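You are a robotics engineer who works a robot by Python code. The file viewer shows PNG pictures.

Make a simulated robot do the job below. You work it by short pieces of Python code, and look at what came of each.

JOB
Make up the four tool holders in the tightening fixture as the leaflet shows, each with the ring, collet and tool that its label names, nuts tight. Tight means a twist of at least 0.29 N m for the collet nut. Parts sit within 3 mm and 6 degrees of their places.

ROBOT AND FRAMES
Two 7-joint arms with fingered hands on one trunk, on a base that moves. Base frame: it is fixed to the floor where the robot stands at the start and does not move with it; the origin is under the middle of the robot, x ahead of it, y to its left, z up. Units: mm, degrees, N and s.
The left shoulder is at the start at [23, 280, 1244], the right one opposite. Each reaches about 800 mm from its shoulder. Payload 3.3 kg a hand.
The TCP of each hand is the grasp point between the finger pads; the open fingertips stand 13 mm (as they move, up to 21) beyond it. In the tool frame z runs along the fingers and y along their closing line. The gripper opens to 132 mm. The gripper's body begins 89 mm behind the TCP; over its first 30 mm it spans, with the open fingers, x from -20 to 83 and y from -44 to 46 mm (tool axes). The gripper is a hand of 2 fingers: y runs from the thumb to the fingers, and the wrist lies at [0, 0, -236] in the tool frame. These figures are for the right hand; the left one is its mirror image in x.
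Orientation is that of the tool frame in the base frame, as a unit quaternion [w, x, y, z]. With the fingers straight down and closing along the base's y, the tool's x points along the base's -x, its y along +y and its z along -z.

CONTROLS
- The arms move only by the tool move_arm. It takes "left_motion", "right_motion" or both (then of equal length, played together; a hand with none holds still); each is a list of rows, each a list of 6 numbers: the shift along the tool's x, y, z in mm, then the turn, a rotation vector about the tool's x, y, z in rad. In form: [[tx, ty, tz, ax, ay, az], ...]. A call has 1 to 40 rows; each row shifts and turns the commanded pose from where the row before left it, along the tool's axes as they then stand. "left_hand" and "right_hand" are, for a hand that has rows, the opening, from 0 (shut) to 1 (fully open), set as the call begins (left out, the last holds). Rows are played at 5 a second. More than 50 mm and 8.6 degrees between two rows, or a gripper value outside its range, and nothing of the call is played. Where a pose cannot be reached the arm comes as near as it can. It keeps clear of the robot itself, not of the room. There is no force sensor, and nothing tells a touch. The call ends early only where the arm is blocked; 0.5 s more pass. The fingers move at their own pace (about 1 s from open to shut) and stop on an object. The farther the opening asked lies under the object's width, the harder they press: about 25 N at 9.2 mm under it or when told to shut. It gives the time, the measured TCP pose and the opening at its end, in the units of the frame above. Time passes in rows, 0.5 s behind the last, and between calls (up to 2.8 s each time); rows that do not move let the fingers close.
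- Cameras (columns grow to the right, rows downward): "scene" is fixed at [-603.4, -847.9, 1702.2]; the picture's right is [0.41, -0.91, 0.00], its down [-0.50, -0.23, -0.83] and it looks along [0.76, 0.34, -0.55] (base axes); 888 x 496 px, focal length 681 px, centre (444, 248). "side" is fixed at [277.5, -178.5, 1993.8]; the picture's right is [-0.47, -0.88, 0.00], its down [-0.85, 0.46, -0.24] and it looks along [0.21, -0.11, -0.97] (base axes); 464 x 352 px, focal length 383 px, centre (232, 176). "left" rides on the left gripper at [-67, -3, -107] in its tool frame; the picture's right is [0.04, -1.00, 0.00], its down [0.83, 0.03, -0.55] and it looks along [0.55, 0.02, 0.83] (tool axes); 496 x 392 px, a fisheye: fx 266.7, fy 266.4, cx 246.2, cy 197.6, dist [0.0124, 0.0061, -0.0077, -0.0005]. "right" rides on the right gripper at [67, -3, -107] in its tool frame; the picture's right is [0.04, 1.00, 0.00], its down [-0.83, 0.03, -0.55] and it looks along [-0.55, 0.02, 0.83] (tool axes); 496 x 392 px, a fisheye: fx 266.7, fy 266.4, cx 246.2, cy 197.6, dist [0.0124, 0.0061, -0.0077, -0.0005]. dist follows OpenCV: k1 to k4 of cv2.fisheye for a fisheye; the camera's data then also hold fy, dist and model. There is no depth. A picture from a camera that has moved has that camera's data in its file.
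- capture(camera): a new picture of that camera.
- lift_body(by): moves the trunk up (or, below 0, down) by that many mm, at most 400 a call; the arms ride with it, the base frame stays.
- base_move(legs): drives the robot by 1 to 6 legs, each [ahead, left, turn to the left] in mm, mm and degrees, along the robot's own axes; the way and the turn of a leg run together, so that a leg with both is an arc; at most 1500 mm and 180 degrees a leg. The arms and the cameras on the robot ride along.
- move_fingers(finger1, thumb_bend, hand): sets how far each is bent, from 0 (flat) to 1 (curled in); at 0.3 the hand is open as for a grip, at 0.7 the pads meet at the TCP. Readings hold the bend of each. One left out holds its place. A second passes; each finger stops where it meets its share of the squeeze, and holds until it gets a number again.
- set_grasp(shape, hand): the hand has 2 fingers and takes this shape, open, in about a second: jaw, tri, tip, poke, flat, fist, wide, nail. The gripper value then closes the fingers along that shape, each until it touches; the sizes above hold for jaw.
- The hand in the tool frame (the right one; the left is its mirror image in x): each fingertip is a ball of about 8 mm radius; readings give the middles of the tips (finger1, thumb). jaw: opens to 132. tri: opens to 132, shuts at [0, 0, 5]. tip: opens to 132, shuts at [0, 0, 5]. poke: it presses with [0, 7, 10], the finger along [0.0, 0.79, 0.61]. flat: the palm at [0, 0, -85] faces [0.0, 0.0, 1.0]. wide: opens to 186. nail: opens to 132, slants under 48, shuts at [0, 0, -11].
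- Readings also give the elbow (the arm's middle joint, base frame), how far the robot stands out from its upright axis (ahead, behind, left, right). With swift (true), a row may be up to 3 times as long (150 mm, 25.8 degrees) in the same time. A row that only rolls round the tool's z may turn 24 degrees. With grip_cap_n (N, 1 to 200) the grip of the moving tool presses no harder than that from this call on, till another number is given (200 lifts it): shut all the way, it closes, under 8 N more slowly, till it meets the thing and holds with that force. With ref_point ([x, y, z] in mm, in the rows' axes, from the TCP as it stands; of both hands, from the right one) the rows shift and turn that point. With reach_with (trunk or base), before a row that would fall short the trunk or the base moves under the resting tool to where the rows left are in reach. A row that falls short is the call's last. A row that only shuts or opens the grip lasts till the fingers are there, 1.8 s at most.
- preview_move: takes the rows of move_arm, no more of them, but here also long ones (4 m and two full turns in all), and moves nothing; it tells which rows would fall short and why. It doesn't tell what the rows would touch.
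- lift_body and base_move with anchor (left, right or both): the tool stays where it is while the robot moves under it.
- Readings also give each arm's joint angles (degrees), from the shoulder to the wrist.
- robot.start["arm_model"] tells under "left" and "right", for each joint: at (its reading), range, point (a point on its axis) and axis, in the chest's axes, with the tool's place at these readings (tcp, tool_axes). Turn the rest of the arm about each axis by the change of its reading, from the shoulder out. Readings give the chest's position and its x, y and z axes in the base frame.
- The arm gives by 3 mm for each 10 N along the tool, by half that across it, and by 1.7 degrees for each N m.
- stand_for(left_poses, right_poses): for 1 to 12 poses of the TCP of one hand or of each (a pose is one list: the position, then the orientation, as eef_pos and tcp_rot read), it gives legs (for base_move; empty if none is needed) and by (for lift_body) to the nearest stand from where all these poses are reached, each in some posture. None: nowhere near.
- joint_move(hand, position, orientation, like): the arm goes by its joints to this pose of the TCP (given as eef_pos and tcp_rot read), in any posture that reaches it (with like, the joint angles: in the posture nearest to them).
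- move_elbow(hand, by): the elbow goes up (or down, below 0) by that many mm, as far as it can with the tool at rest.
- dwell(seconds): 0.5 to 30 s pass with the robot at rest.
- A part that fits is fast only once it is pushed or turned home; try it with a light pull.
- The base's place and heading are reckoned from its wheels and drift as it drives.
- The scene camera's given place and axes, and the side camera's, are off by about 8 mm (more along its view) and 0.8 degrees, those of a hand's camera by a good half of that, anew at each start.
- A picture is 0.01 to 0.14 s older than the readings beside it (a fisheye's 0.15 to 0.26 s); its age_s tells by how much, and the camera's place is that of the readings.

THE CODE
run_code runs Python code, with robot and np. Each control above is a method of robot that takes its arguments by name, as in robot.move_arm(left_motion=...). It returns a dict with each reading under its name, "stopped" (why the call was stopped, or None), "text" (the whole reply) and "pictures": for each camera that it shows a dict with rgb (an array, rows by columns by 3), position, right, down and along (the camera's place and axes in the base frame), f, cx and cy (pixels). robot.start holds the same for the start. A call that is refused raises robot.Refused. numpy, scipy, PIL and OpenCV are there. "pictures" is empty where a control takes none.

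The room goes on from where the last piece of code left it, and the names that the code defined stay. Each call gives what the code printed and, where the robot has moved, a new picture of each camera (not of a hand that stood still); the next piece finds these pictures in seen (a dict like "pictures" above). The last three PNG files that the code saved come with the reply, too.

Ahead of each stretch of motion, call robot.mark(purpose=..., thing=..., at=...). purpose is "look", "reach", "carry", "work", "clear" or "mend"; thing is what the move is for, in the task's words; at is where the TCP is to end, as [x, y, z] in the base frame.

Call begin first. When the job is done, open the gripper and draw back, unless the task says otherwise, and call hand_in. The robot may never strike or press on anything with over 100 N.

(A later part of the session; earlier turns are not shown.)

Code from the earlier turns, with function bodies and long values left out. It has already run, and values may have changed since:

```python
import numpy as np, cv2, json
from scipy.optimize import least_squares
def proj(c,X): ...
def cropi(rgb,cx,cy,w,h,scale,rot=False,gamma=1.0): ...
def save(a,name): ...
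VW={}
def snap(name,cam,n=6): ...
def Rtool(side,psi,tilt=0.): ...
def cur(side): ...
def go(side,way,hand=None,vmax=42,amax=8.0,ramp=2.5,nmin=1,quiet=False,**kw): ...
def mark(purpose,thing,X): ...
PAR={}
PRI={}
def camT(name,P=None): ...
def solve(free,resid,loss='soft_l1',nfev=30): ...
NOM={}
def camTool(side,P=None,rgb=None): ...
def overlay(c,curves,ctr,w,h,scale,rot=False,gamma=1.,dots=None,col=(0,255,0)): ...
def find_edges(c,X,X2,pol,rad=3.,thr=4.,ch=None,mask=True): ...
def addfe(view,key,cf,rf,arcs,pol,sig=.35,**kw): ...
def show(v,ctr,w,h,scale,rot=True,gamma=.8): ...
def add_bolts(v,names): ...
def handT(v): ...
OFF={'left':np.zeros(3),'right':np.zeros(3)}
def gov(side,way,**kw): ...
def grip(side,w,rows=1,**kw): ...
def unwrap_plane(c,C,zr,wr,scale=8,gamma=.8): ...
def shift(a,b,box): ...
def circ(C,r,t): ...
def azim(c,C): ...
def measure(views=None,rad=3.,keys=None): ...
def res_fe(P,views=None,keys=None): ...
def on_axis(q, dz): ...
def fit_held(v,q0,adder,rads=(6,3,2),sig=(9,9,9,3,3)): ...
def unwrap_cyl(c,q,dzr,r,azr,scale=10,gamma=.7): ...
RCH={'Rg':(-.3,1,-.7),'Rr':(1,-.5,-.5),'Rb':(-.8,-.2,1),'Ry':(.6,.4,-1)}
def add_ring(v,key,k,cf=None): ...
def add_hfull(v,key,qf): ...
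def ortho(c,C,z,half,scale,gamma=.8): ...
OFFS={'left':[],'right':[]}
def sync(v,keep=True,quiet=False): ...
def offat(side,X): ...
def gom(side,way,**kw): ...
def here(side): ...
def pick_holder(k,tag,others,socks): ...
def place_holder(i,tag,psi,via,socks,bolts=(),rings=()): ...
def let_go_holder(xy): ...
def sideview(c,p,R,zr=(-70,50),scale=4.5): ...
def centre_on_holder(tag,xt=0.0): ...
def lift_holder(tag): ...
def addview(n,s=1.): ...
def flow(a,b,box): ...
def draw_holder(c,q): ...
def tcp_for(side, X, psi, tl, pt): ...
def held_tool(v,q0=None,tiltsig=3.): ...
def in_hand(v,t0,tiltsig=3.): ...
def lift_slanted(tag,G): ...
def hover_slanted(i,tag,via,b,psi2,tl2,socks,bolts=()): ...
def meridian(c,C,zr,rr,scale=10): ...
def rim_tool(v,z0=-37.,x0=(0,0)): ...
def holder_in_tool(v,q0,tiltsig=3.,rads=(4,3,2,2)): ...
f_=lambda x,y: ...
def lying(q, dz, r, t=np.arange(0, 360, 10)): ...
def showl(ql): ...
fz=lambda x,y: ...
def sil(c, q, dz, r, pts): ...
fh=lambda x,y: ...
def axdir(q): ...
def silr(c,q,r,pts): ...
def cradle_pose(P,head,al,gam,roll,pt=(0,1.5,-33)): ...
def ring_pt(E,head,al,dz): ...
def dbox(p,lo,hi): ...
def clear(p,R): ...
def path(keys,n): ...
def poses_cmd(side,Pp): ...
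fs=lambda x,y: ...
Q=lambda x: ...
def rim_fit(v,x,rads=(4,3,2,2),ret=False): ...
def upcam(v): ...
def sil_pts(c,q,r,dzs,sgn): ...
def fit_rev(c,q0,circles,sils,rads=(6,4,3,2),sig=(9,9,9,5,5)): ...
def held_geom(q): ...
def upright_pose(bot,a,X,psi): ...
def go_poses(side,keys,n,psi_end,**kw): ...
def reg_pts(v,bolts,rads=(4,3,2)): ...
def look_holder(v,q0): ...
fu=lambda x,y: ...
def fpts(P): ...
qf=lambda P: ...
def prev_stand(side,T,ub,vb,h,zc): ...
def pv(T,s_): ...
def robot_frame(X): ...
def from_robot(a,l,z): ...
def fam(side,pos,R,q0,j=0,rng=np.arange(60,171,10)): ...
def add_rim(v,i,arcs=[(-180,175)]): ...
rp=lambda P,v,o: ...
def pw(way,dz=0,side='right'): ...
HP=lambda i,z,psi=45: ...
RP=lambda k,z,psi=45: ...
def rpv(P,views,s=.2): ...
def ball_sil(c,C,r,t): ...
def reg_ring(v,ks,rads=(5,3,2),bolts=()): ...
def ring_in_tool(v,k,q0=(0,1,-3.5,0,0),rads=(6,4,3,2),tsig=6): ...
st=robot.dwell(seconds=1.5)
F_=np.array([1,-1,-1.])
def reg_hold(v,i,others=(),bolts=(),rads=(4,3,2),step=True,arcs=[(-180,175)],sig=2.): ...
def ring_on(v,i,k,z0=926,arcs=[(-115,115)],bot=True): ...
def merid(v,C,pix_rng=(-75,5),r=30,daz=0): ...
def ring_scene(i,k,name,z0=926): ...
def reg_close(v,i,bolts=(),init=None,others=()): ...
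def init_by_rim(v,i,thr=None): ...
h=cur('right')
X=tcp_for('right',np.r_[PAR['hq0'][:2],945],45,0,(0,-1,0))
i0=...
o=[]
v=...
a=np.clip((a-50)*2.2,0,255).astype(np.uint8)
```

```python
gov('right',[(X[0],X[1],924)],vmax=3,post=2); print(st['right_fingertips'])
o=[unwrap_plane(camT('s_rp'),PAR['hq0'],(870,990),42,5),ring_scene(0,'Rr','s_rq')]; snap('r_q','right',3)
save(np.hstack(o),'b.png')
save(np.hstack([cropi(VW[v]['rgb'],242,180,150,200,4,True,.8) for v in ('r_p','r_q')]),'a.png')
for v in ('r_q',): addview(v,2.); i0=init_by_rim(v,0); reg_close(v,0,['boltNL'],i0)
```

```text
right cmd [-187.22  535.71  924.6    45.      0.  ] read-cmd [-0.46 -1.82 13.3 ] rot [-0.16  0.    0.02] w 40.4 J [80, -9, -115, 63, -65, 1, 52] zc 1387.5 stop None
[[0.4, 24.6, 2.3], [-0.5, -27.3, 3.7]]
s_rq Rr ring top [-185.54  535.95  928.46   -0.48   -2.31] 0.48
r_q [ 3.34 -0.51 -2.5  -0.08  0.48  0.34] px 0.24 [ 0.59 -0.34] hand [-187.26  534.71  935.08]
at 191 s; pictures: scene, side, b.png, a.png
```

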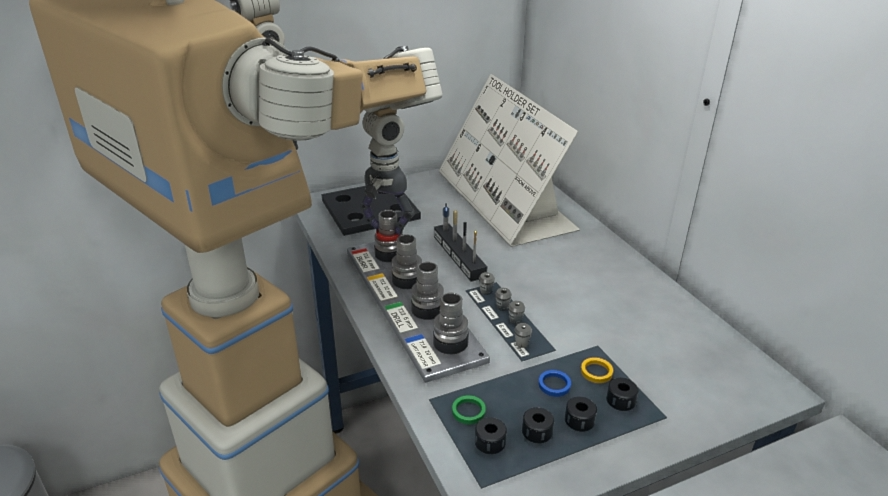

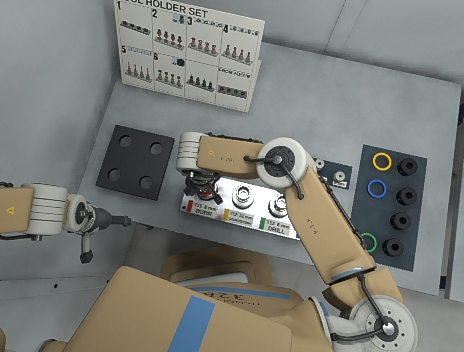

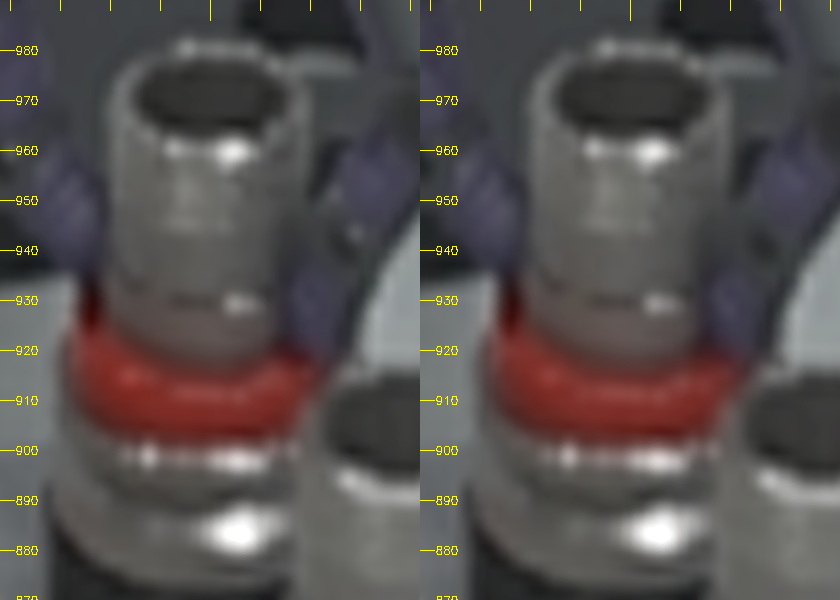

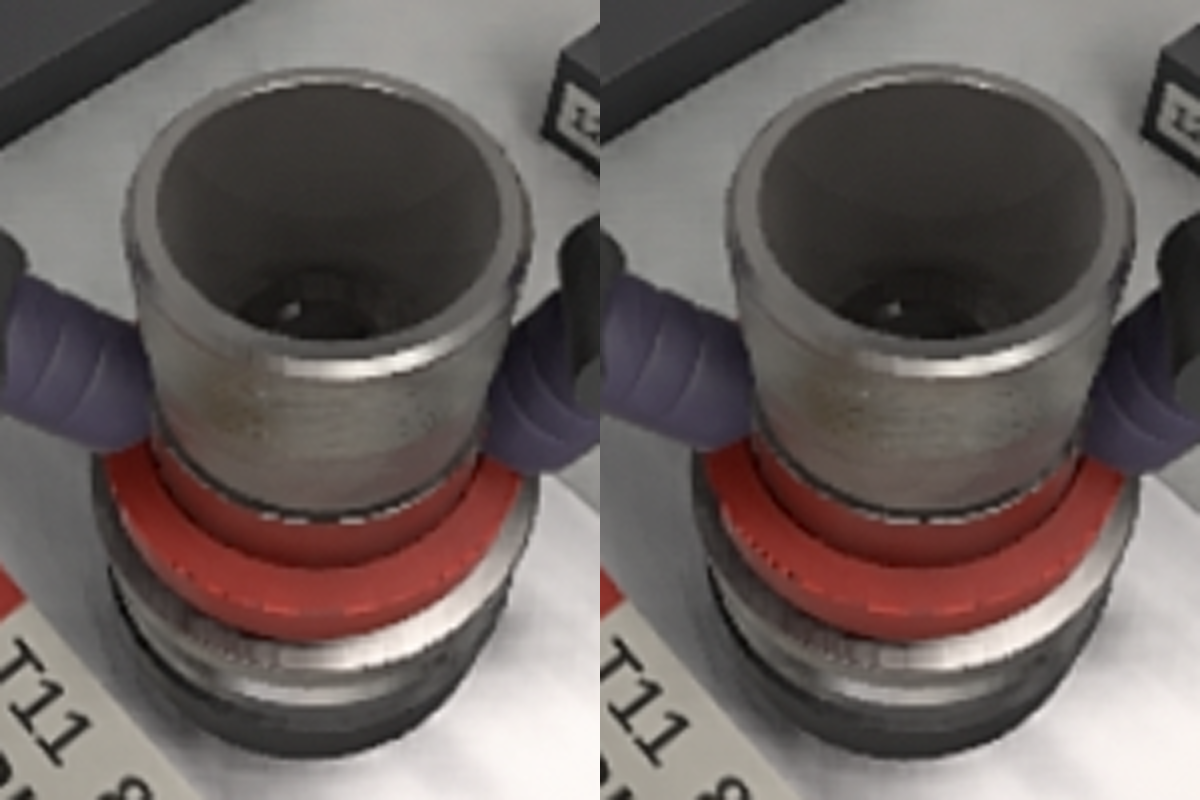

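```python
o=[]
for v in ('r_a','r_b','r_d'):
    c=camT(v); row=[]
    for X in (PAR['mat4'],PAR['mat1'],PAR['cm2']):
        p=proj(c,X)[0]
        row.append(overlay(c,[np.array([np.r_[X[:2],z] for z in (850,852.5,855,857.5)])],p,36,36,10,True,.8))
    row.append(cv2.resize(unwrap_plane(c,np.r_[PAR['xRy'],860],(820,900),40,6),(360,360)))
    o.append(np.hstack(row))
save(np.vstack(o),'a.png')
c=camT('sn0'); save(np.hstack([unwrap_plane(c,np.r_[PAR['x'+k],860],(820,900),40,6) for k in ('Rr','Ry')]+[unwrap_plane(camT('s_rj'),PAR['hq0'],(882.7,962.7),40,6)]),'b.png')
for X in (np.r_[PAR['xRr'],860],np.r_[PAR['xRy'],860],PAR['hq0']-[0,0,50]):
    d=c['position']-X; print(d[2]/np.hypot(*d[:2]))
```

```text
0.9939524723947872
0.8896182538161235
0.6144976380985606
at 191 s; pictures: a.png, b.png
```

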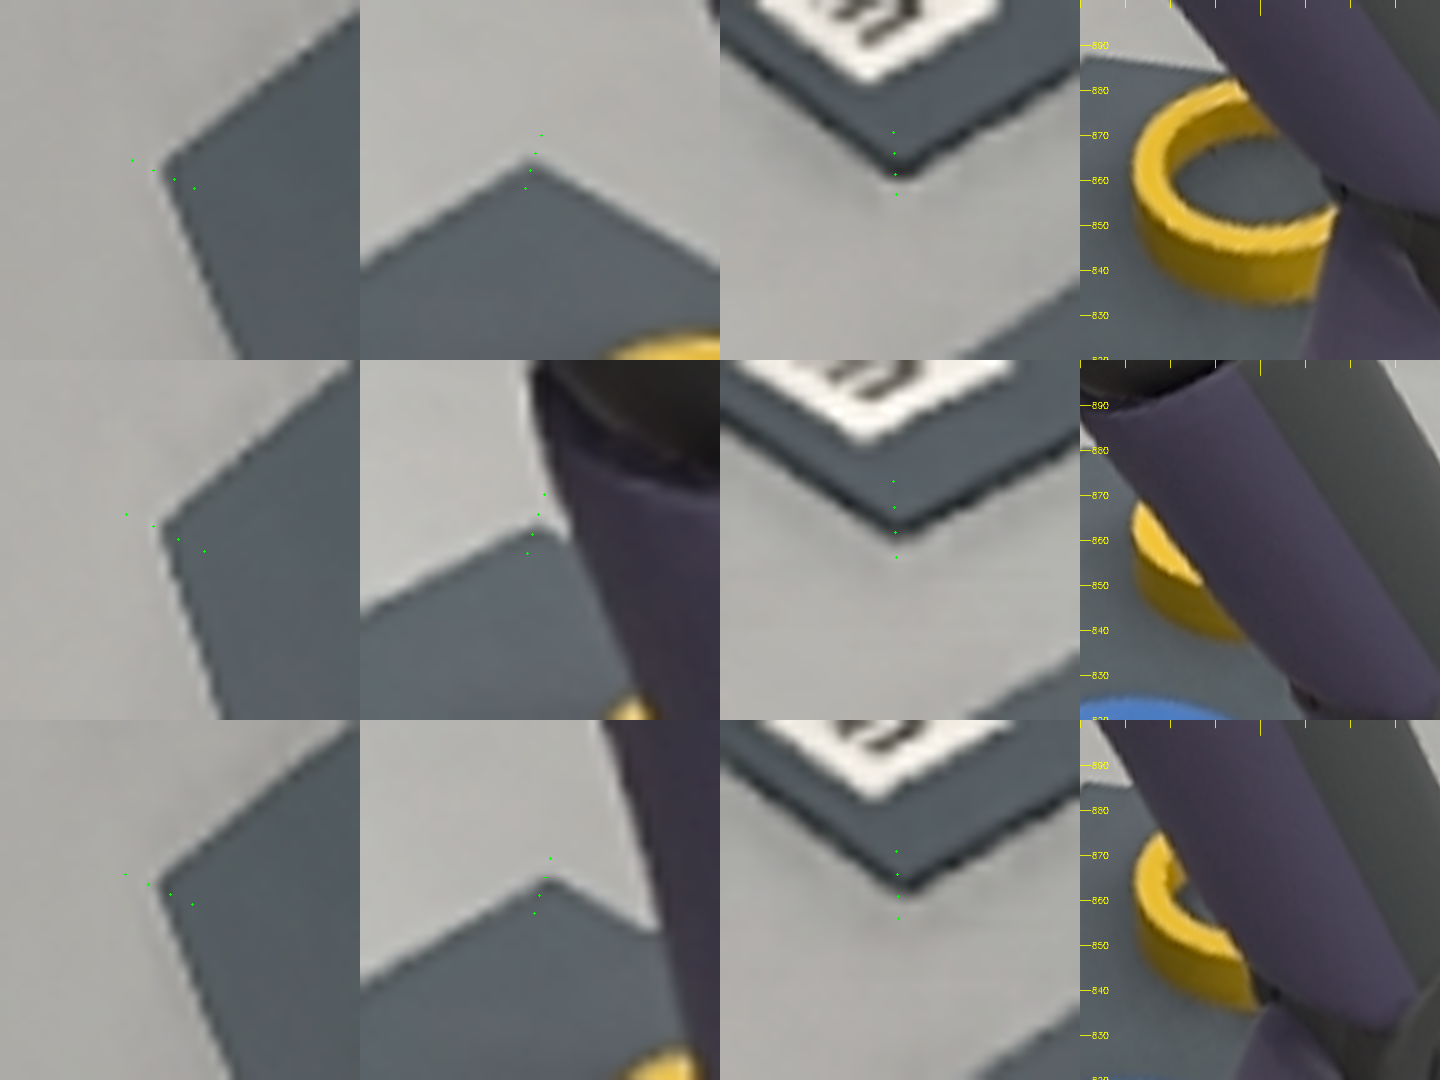

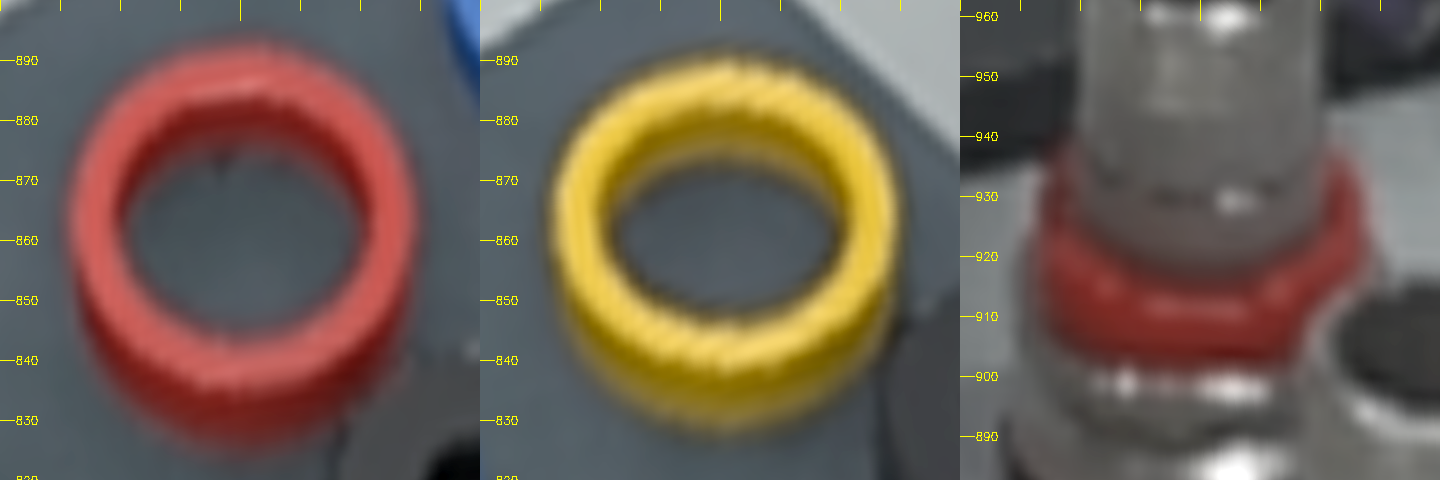

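```python
def tip_edges(v,c,C,sgn,rad=4):
    t=np.arange(0,360,5.); X=ball_sil(c,C,8,t); X2=ball_sil(c,C,8.3,t)
    d=(X-C)/8; link=np.array([0,-sgn*.6,.8]); keep=d@link>-0.05
    ok,p,n=find_edges(c,X,X2,1,rad,4,ch=(-.3,1.2,-.6),mask=False); ok&=keep; return t[ok],p[ok],n[ok]
def tip_fit(v,r=None):
    side=VW[v]['cam']; c=camTool(side,rgb=VW[v]['rgb']); out=[];dots=[]
    for sgn,C0 in zip((1,-1),VW[v]['tips']):
        C=np.array([0,C0[1],5.]); rr=8.
        for rad in (5,3,2):
            t,p,n=tip_edges(v,c,C,sgn,rad)
            f=lambda x:np.r_[((proj(c,ball_sil(c,np.r_[x[:2],5.],x[2],t))-p)*n).sum(1)/.3,(x[2]-(r or 8))/(.01 if r else .5)]
            s=least_squares(f,np.r_[C[:2],rr],loss='soft_l1'); C=np.r_[s.x[:2],5]; rr=s.x[2]
        out.append(np.r_[s.x,np.median(np.abs(s.fun))*.3,len(t)]); dots.append(p)
    return np.array(out),np.concatenate(dots)
o=[]
for v in ('rh','pre2','n0','r_a','r_b','r_j'):
    if 'tips' not in VW[v]: continue
    f,d=tip_fit(v); print(v,VW[v]['width'],VW[v]['tips'][:,1],f[0],f[1],'sep',round(f[0,1]-f[1,1],2),'mid',round((f[0,1]+f[1,1])/2,2))
    c=camTool('right',rgb=VW[v]['rgb']); o.append(overlay(c,[ball_sil(c,np.r_[a[:2],5],a[2],np.arange(0,360,15)) for a in f],(242,182),340,56,4,True,.8,d))
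save(np.vstack(o),'a.png')
```

```text
pre2 131.9 [ 73.5 -74. ] [-1.45 75.39  8.53  0.16 24.  ] [ -0.52 -77.64   8.32   0.1   35.  ] sep 153.02 mid -1.12
n0 131.9 [ 73.5 -74. ] [-0.81 74.85  7.88  0.08 17.  ] [ -0.98 -78.6    9.08   0.12  31.  ] sep 153.44 mid -1.88
r_a 70.6 [ 42.8 -44.3] [-0.52 43.12  8.15  0.18 36.  ] [ -0.71 -46.71   8.86   0.18  27.  ] sep 89.82 mid -1.8
r_b 62.5 [ 38.6 -40.1] [-0.03 39.31  8.48  0.37 12.  ] [ -0.71 -42.37   8.76   0.14  17.  ] sep 81.68 mid -1.53
r_j 55.9 [ 36.3 -36.3] [-0.74 35.75  8.3   0.12 36.  ] [ -0.9  -39.3    8.87   0.16  25.  ] sep 75.05 mid -1.78
at 191 s; pictures: a.png
```

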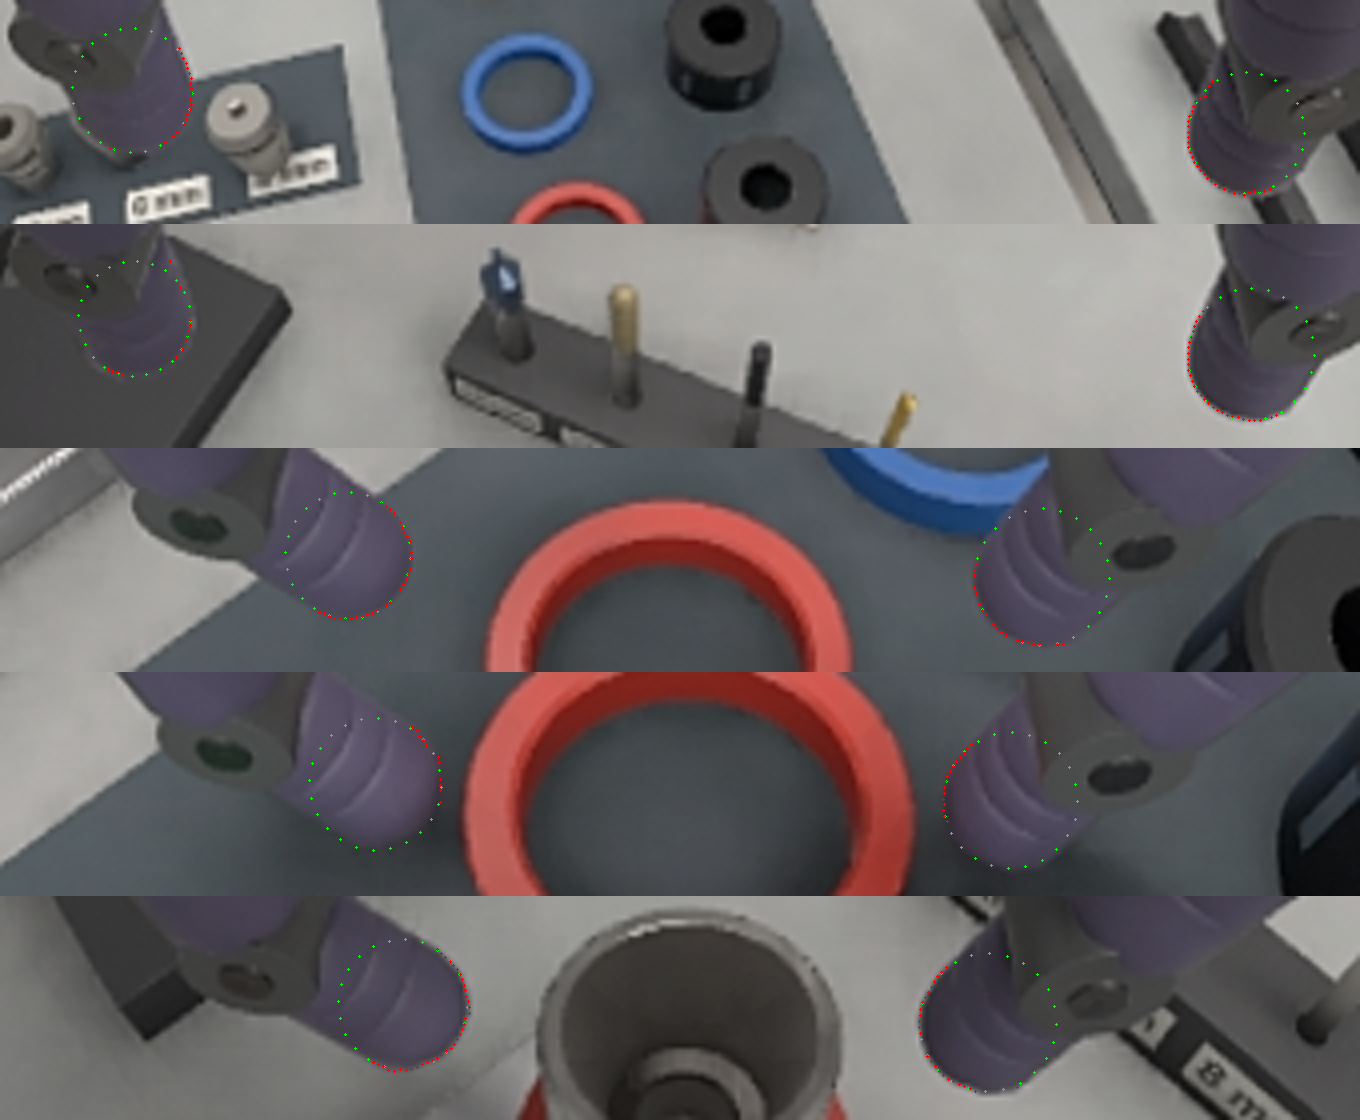

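```python
rv=[v for v in VW if VW[v].get('cam')=='right' and 'v_'+v in PAR]
old={v:camT(v)['position'].copy() for v in rv}
c=camTool('right'); print(c['position'])
tipc=c['position']+(np.array([-.7,-1.7,5])-c['position'])/1.032; print(tipc)
dlt=np.array([0,-.5,5])-tipc
PAR['m_right']=PAR['m_right']+np.r_[NOM['right'].T@dlt,0,0,0]; print(PAR['m_right'],camTool('right')['position'])
for v in rv: PAR['v_'+v][:3]+=old[v]-camT(v)['position']
for v in rv: print(v,PAR['v_'+v][:3],end='; ')
print()
for v in ('pre2','r_a','r_j'):
    f,d=tip_fit(v); print(v,VW[v]['tips'][:,1],f[0],f[1],'sep',round(f[0,1]-f[1,1],2),'mid',round((f[0,1]+f[1,1])/2,2))
for v in ('r_b','r_o','r_q'): print(v,handT(v)[0])
Rt=Rtool('right',45)
OFFS['right']=[(handT('r_b')[0],handT('r_b')[0]-[310.65,585.95,868.24]),(handT('r_a')[0],handT('r_a')[0]-[314.73,585.05,902.22]),(handT('r_o')[0],handT('r_o')[0]-[-187.22,535.71,945.6])]
print(OFFS['right'])
```

```text
[  65.56    0.79 -110.85]
[ 1.35 -1.62  1.41]
[ 4.79  2.63  1.44 -0.01 -0.35  0.03] [  64.21    1.91 -107.26]
r1 [-0.16 -1.04  4.2 ]; rh [ 1.63 -0.45  3.39]; ra [ 1.34 -1.91  3.62]; ry [ 0.65 -1.62  3.6 ]; pre2 [ 1.45 -1.6   3.04]; n0 [ 1.4  -0.54  3.33]; r_a [ 3.86 -0.12  2.5 ]; r_b [5.28 1.74 3.61]; r_d [ 4.76 -0.47  0.93]; r_g [ 4.35 -2.46  2.36]; r_j [ 4.61 -0.12  1.12]; r_k [ 4.2  -0.21  1.26]; r_m [ 4.11  2.36 -0.78]; r_n [4.75 0.88 1.07]; r_o [4.83 0.22 1.31]; r_p [4.52 0.62 1.25]; r_q [ 5.09 -0.68  1.09]; 
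pre2 [ 73.5 -74. ] [-0.83 74.27  8.33  0.2  26.  ] [  0.13 -74.12   8.1    0.08  34.  ] sep 148.4 mid 0.08
r_a [ 42.8 -44.3] [ 0.17 42.93  7.9   0.18 36.  ] [ -0.11 -44.29   8.74   0.2   28.  ] sep 87.22 mid -0.68
r_j [ 36.3 -36.3] [-0.04 35.79  8.05  0.1  36.  ] [ -0.21 -37.25   8.88   0.22  35.  ] sep 73.04 mid -0.73
r_b [314.18 584.31 872.88]
r_o [-184.36  534.56  947.56]
r_q [-185.47  534.56  938.66]
[(array([314.18, 584.31, 872.88]), array([ 3.53, -1.64,  4.64])), (array([318.99, 582.63, 906.08]), array([ 4.26, -2.42,  3.86])), (array([-184.36,  534.56,  947.56]), array([ 2.86, -1.15,  1.96]))]
at 191 s; pictures: none, as the robot has not moved
```

```python
OFF['right']=np.array([2.86,-1.15,1.96]); h=here('right')
mark('clear','red ring',(h[0],h[1],1000))
gov('right',[(h[0],h[1],942)],vmax=8,quiet=True,hand=62/132)
Xy=tcp_for('right',np.r_[PAR['xRy'],867.3],45,0,(0,-.5,0))
mark('reach','yellow ring',Xy)
gom('right',[(h[0],h[1],985),(h[0]+40,h[1]+15,1015),(100,640,1000),(280,735,945),(Xy[0],Xy[1],905),(Xy[0],Xy[1],884)],hand=66/132,post=1)
snap('y_a','right',4); reg_ring('y_a',['Ry','Rb']); sync('y_a')
save(show('y_a',(248,170),400,300,3),'a.png')
```

```text
right cmd [308.52 750.94 879.85  45.     0.  ] read-cmd [ 4.54  0.7  -0.05] rot [-0.16  0.    0.02] w 65.9 J [66, 40, -131, 23, -41, 38, -14] zc 1388.0 stop None
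y_a [ 4.61 -0.08  2.61 -0.11 -0.41  0.24] px 0.12
sync y_a hand [316.45 749.07 882.58] OFF [ 7.93 -1.86  2.73] rot [-0.21 -0.46  0.26]
at 197 s; pictures: scene, right, side, a.png
```

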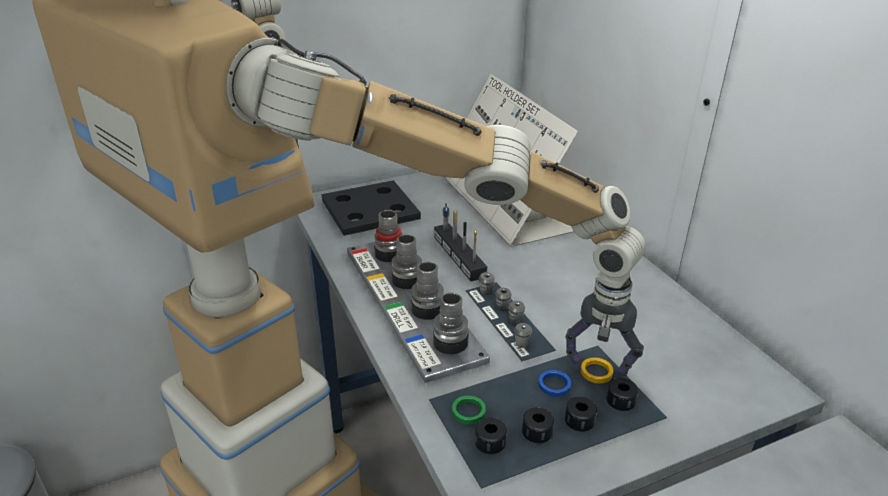

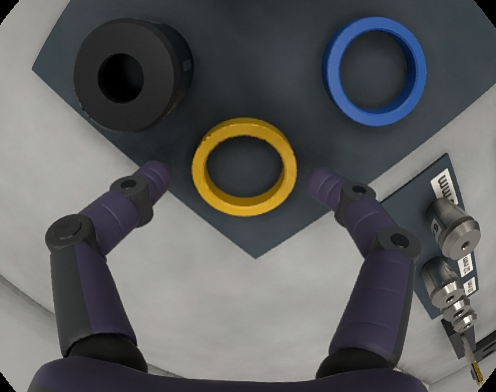

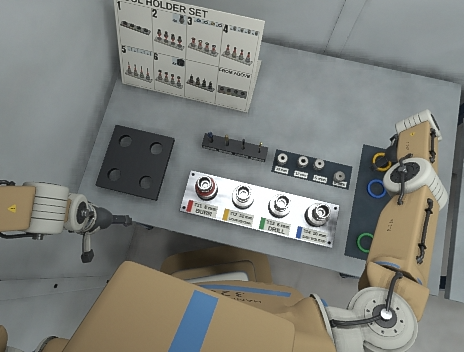

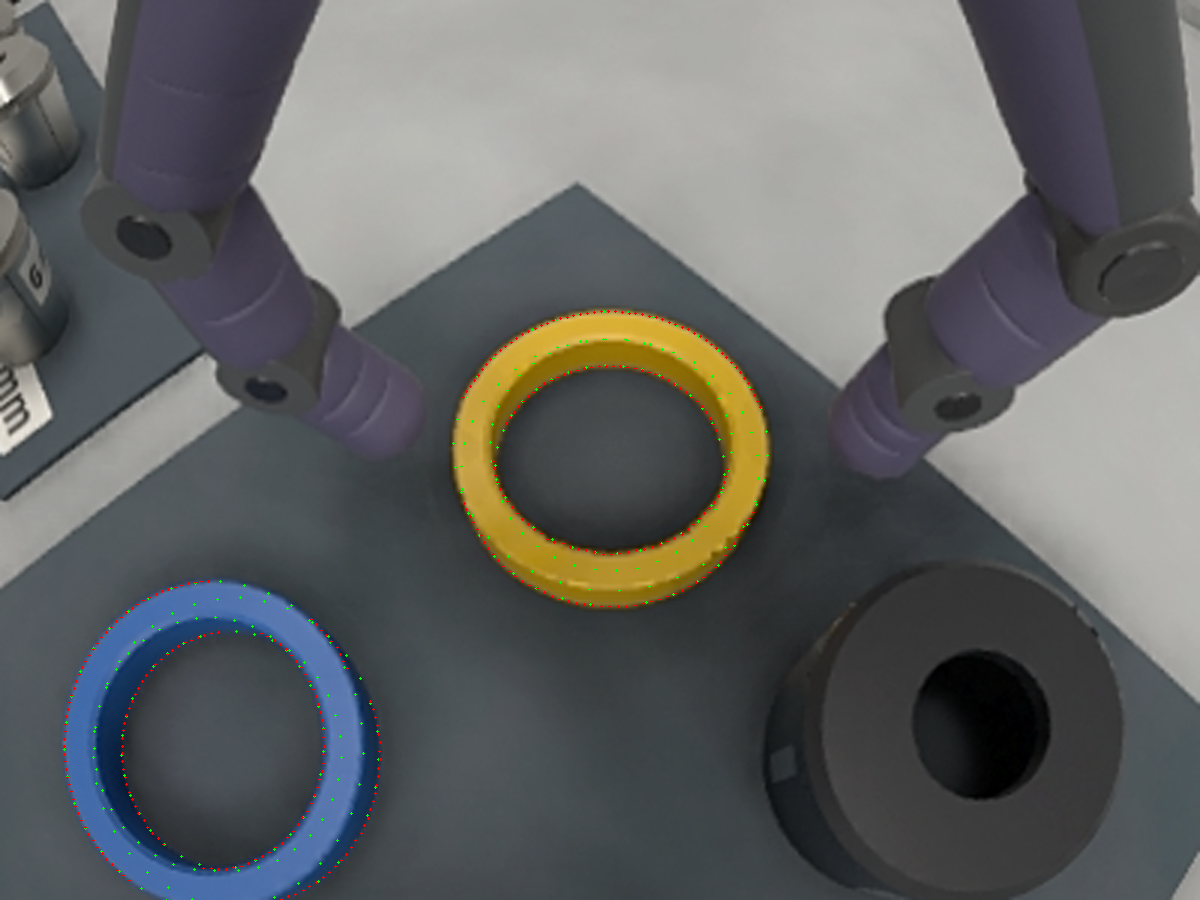

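```python
gov('right',[(Xy[0],Xy[1],874),tuple(Xy)],vmax=8,post=2)
snap('y_b','right',3); reg_ring('y_b',['Ry','Rb']); sync('y_b'); print(Rtool('right',45).T@(handT('y_b')[0]-Xy),st['right_fingertips'])
```

```text
right cmd [304.44 750.81 864.57  45.     0.  ] read-cmd [4.01 0.71 1.83] rot [-0.24  0.25  0.02] w 66.0 J [62, 36, -138, 16, -33, 44, -6] zc 1388.9 stop None
y_b [ 4.67 -0.08  2.8   0.04 -0.53  0.22] px 0.15
sync y_b hand [311.76 749.6  868.85] OFF [ 7.32 -1.21  4.28] rot [-0.26 -0.34  0.21]
[-0.89 -0.03 -1.55] [[0.1, 40.9, 5.1], [-0.8, -42.0, 3.3]]
at 198 s; pictures: scene, right, side
```

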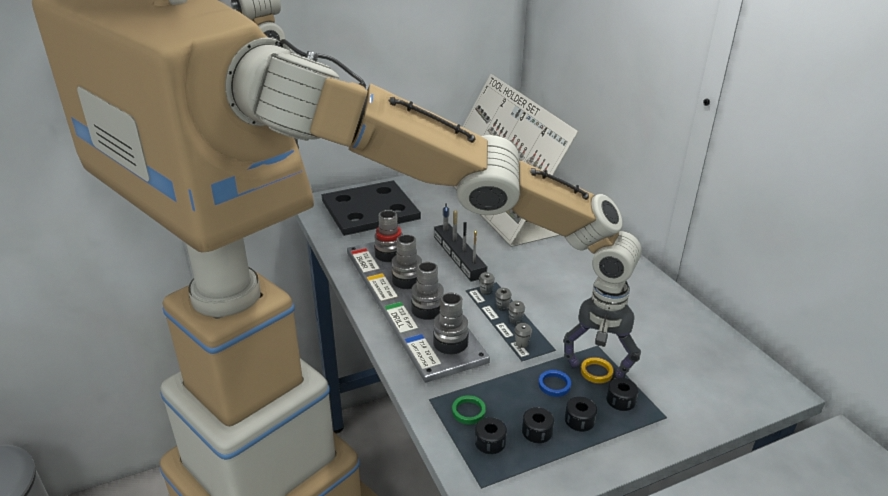

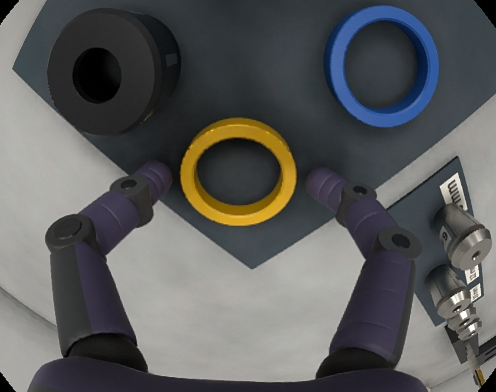

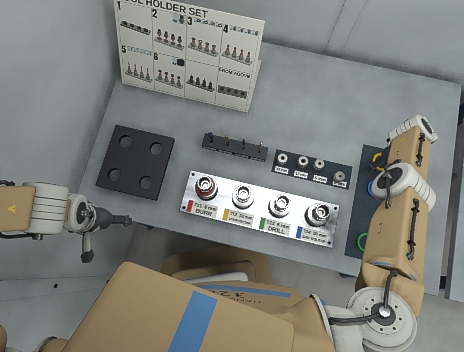

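```python
grip('right',0,1); print(st['right_fingertips'])
if st['right_width']>45:
    mark('carry','yellow ring',HP(1,930))
    h=here('right'); gov('right',[(h[0],h[1],h[2]+24)],vmax=14); print(st['right_fingertips'])
snap('y_c','right',3); q,c,cu,dots=ring_in_tool('y_c','Ry',(0,.5,-3.5,0,0)); save(overlay(c,cu,(242,175),220,140,4,True,.8,dots),'a.png')
```

```text
right cmd [304.44 750.81 864.57  45.     0.  ] read-cmd [2.75 0.91 1.73] rot [0.   0.   0.02] w 54.4 J [62, 36, -138, 16, -33, 44, -6] zc 1388.9 stop None
[[0.1, 36.3, 5.1], [-0.2, -33.5, 4.9]]
right cmd [304.44 750.81 888.57  45.     0.  ] read-cmd [2.11 0.87 0.73] rot [ 0.08 -0.08  0.02] w 48.4 J [67, 40, -124, 23, -48, 34, -21] zc 1388.5 stop None
[[0.0, 34.1, 4.5], [-0.4, -30.4, 3.5]]
y_c ring in hand (x, -y, up) [ 1.29 -2.34 -3.19  0.91 -0.21] 0.23
at 200 s; pictures: scene, right, side, a.png
```

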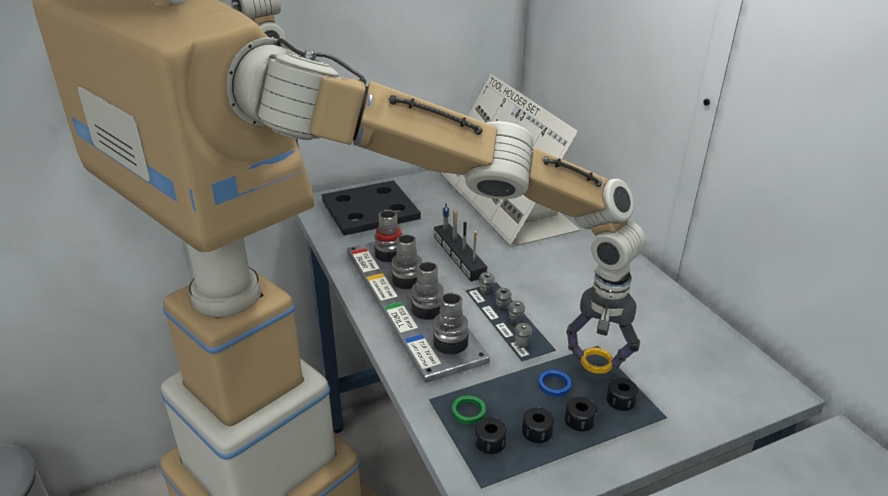

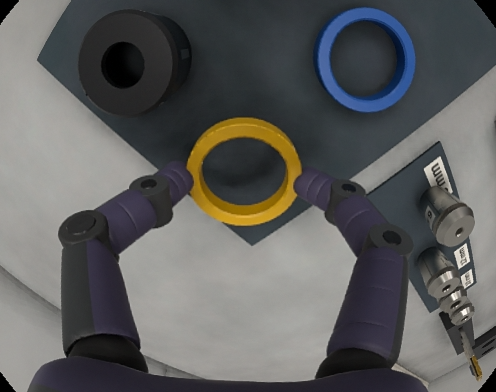

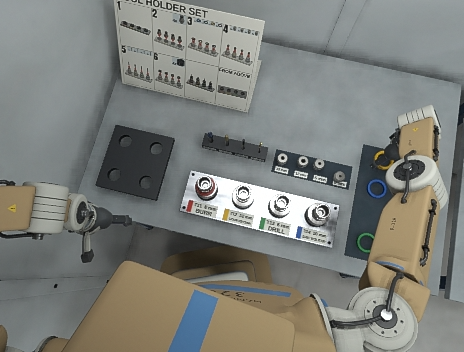

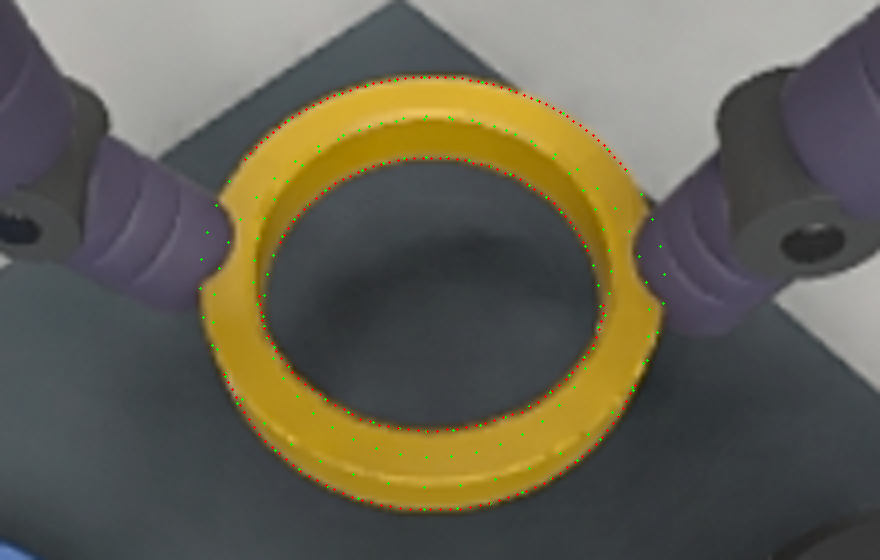

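```python
def ring_hover(i,k,qr,name,way,others,bolts):
    X=tcp_for('right',np.r_[PAR['hq%d'%i][:2],970+12+7],45,0,qr[:3]*F_)
    gom('right',way+[tuple(X)],vmax=42,post=2)
    return ring_meas(i,k,qr,name,others,bolts)
def ring_meas(i,k,qr,v,others,bolts):
    snap(v,'right',4); q,c,cu,dots=ring_in_tool(v,k,qr)
    addview(v,2.); PAR['v_'+v][:3]=PRI['v_'+v][:3]=(4,-.5,2)
    for j in others: add_rim(v,j)
    add_rim(v,i,[(105,255)])
    addfe(v,'K%ds'%i,lambda P:P['hq%d'%i]+[0,0,-27.6],lambda P:P['Hg'][6],[(130,230)],-1,thr=4,mask=False)
    addfe(v,'K%df'%i,lambda P:P['hq%d'%i]+[0,0,-54.1],lambda P:P['Hg'][4],[(70,100),(260,290)],0,thr=4,mask=False)
    for j,rad in enumerate((4,3,2,2)):
        if j==1 and bolts: add_bolts(v,bolts)
        measure([v],rad); solve(['v_'+v],lambda P:np.r_[res_fe(P,[v]),rpv(P,[v])])
    print(PAR['v_'+v],np.median(np.abs(res_fe(PAR,[v])))*.35,rpv(PAR,[v])*.2); sync(v)
    p,R=handT(v); rc=p+R@(q[:3]*F_); print('ring - holder',rc-PAR['hq%d'%i])
    save(np.hstack([show(v,(200,110),300,220,3),overlay(c,cu,(242,175),150,165,4,True,.8,dots)]),'a.png'); return q,rc
qr=q.copy(); h=here('right')
q,rc=ring_hover(1,'Ry',qr,'y_d',[(h[0]-15,h[1]-8,940),(180,680,995),(-30,565,1003)],[2],[])
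```

```text
right cmd [-78.02 539.9  989.74  45.     0.  ] read-cmd [-0.96 -0.23  0.86] rot [ 0.08 -0.08  0.02] w 48.3 J [88, 15, -109, 102, -71, -6, 63] zc 1386.1 stop None
y_d ring in hand (x, -y, up) [ 1.08 -2.35 -3.66  1.38 -0.28] 0.3
[ 7.13 -1.98  3.42  0.25  0.75  0.21] 0.33526853695692954 []
sync y_d hand [-73.03 538.09 993.31] OFF [ 4.99 -1.81  3.57] rot [0.28 0.61 0.22]
ring - holder [ 1.26 -0.34 19.55]
at 204 s; pictures: scene, right, side, a.png
```

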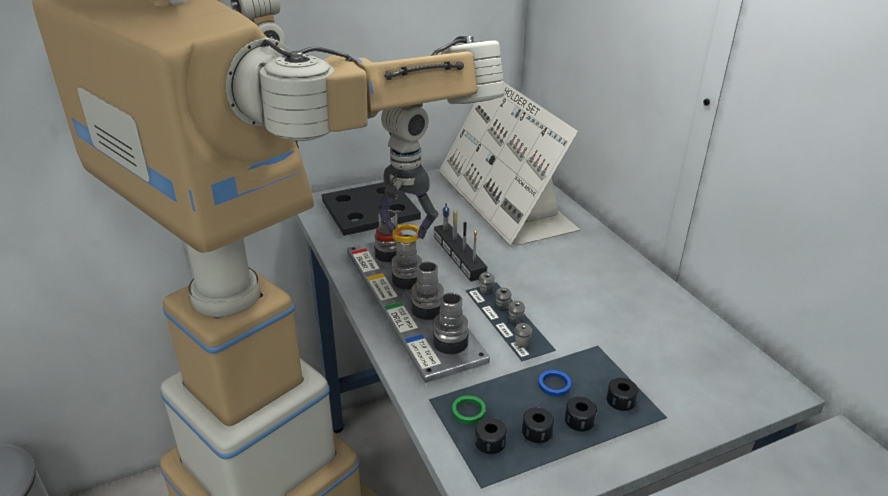

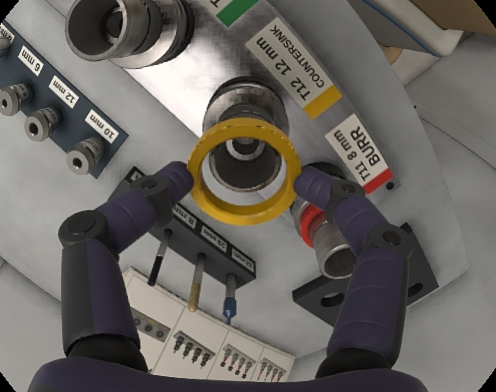

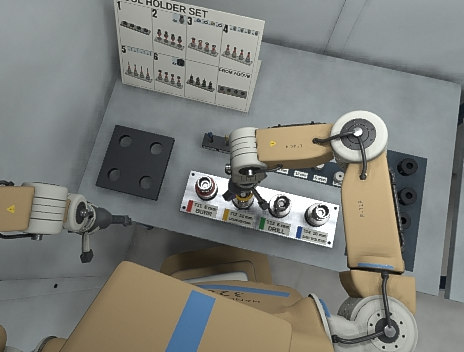

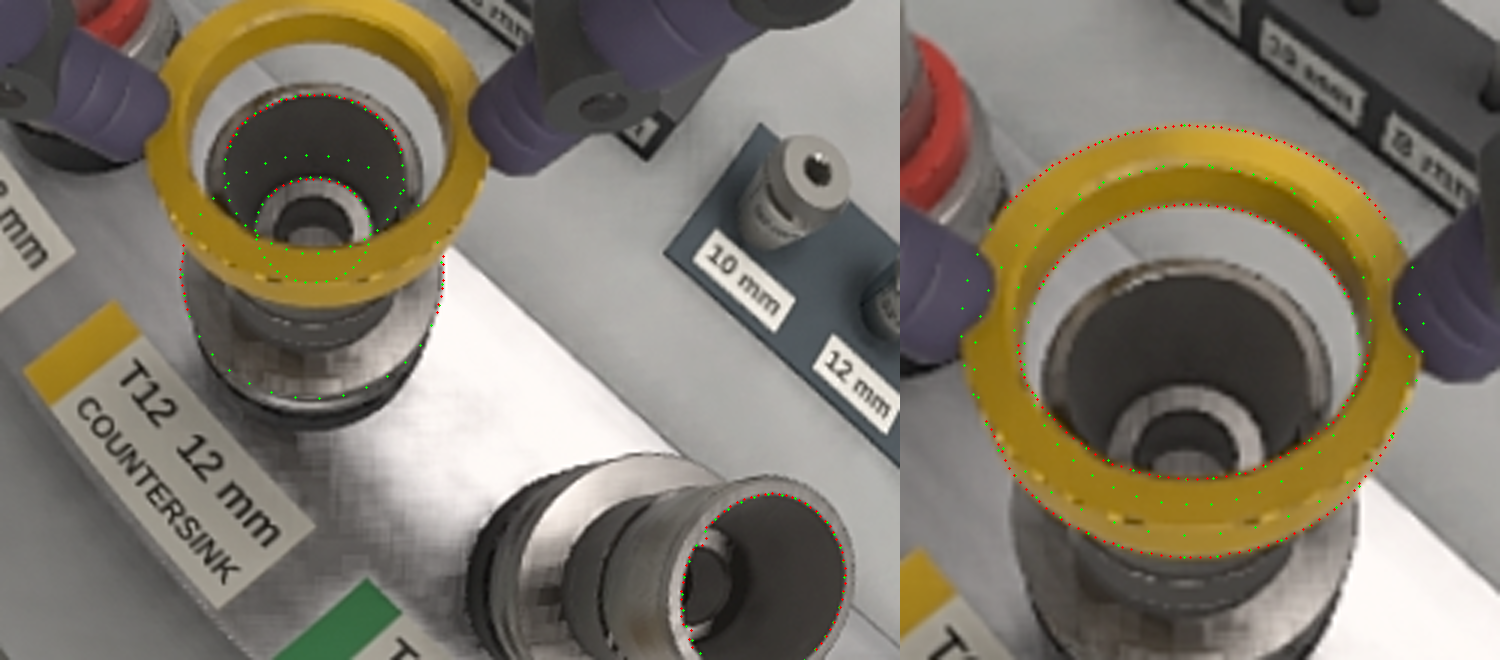

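```python
h=here('right'); d=(PAR['hq1']-rc)[:2]*.7; X=np.r_[h[:2]+d,h[2]-(rc[2]-962)]
gov('right',[(X[0],X[1],h[2]-7),tuple(X)],vmax=10,post=1)
def ring_mid(i,k,qr,v,others=(),bolts=()):
    snap(v,'right',3); addview(v,2.); PAR['v_'+v][:3]=(4,-.5,2); i0=init_by_rim(v,i); reg_close(v,i,bolts,i0,others); sync(v)
    c=upcam(v); g=PAR['Rgeo']; kw=dict(ch=RCH[k],mask=False); hh=g[3]-g[0]
    q,e,cu,dots=fit_rev(c,qr,[(0,g[1],[(118,150),(210,242)],-1,6,.35,kw),(0,g[2],[(-75,75)],1,6,.35,kw),(hh,g[1],[(-65,65)],-1,6,.5,kw)],[],(3,2,2),sig=(1,1,1,2,2))
    p,R=handT(v); print('in hand',q,e,'ring - holder',p+R@(q[:3]*F_)-PAR['hq%d'%i],p+R@(qr[:3]*F_)-PAR['hq%d'%i])
    save(np.hstack([show(v,(242,175),150,165,4),overlay(c,cu,(242,175),150,165,4,True,.8,dots)]),'a.png'); return q,p+R@(q[:3]*F_)
q2,rc=ring_mid(1,'Ry',q,'y_e')
```

```text
right cmd [-78.9  540.14 962.09  45.     0.  ] read-cmd [-0.5  -0.59  0.41] rot [-0.   -0.16  0.02] w 48.3 J [85, 14, -112, 98, -67, -8, 60] zc 1387.7 stop None
y_e [ 3.97  0.48  0.89  0.17  0.35 -0.03] px 0.26 [] hand [-75.9  539.72 964.51]
sync y_e hand [-75.9  539.72 964.51] OFF [ 3.   -0.42  2.41] rot [ 0.13  0.28 -0.02]
in hand [ 1.26 -2.39 -3.88  2.94 -0.23] 0.62 ring - holder [-1.5   1.13 -9.48] [-1.59  1.29 -9.26]
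at 206 s; pictures: scene, right, side, a.png
```

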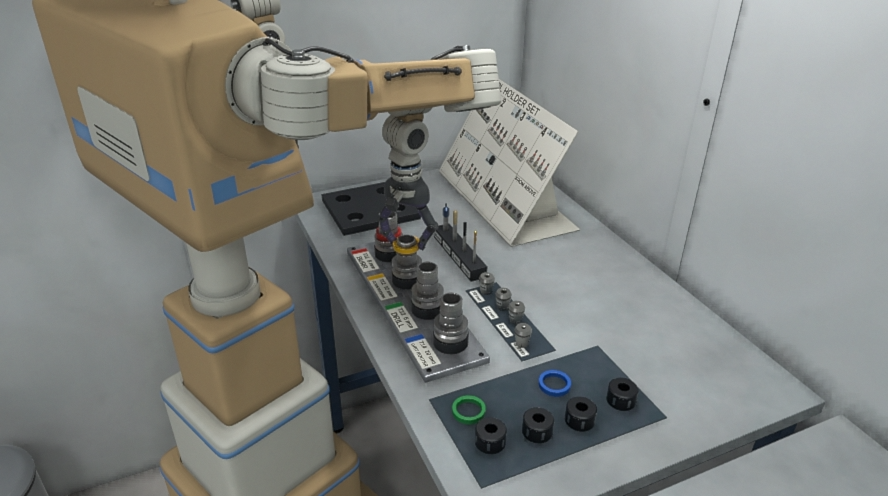

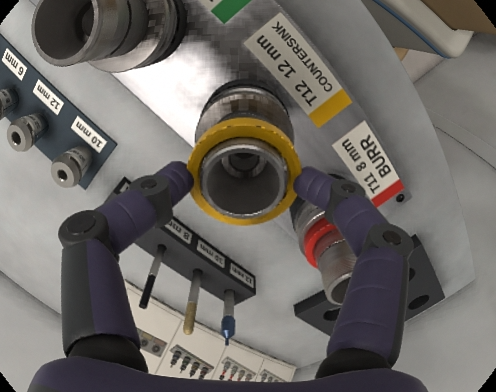

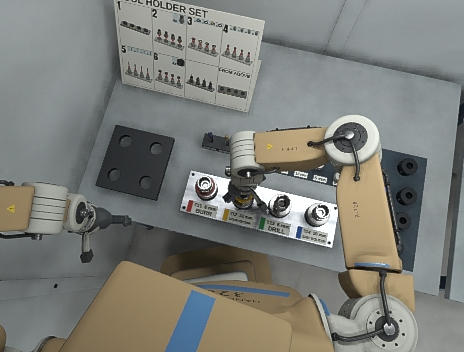

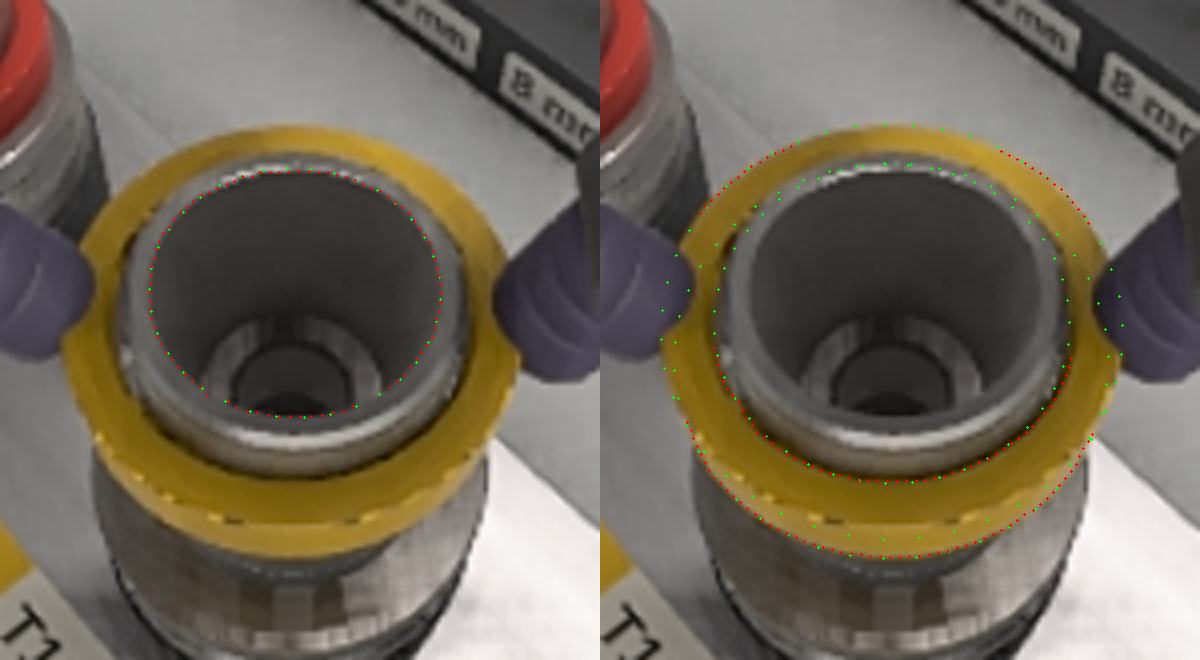

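```python
def rect(c,C,e1,e2,a,b,s=4):
    yy,xx=np.meshgrid(np.arange(b,-b-1e-6,-1/s),np.arange(-a,a+1e-6,1/s),indexing='ij')
    X=np.array(C)+xx.ravel()[:,None]*e1+yy.ravel()[:,None]*e2; p=proj(c,X).astype(np.float32).reshape(*xx.shape,2)
    H,Wd=c['rgb'].shape[:2]; ok=(p[...,0]>1)&(p[...,0]<Wd-2)&(p[...,1]>1)&(p[...,1]<H-2)
    return cv2.remap(c['rgb'],p[...,0],p[...,1],cv2.INTER_CUBIC),ok
EU,EV,EZ=np.eye(3)
o=[rect(camT(v),(-20,490,868),EU,EV,240,40,3)[0] for v in ('n0','pre2','r_j','y_e','r_a')]
a=np.vstack(o).copy()
for u in range(-250,221,10): x=(u+260)*3; cv2.line(a,(x,0),(x,8 if u%50 else 16),(255,0,0),1); (u%50==0) and cv2.putText(a,str(u),(x-12,28),0,.4,(255,0,0),1)
for v_ in range(460,530,10): y=(530-v_)*3; cv2.putText(a,str(v_),(0,y+4),0,.35,(255,0,0),1)
save(a,'a.png')
o=[rect(camT(v),(110,660,854),EU,EV,125,30,4)[0] for v in ('n0','pre2','r_a','y_e')]
a=np.vstack(o).copy()
for u in range(-10,235,10): x=(u+15)*4; cv2.line(a,(x,0),(x,8 if u%50 else 16),(255,0,0),1); (u%50==0) and cv2.putText(a,str(u),(x-12,28),0,.4,(255,0,0),1)
for v_ in range(640,690,10): y=(690-v_)*4; cv2.putText(a,str(v_),(0,y+4),0,.35,(255,0,0),1)
save(a,'b.png')
o=[rect(camT(v),(-135,664,870),EU,EZ,110,20,5)[0] for v in ('n0','r_j','r_k','y_e')]
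a=np.vstack(o).copy()
for u in range(-240,-25,10): x=(u+245)*5; cv2.line(a,(x,0),(x,8 if u%50 else 16),(255,0,0),1); (u%50==0) and cv2.putText(a,str(u),(x-12,28),0,.4,(255,0,0),1)
save(a,'c.png')
```

```text
at 206 s; pictures: a.png, b.png, c.png
```

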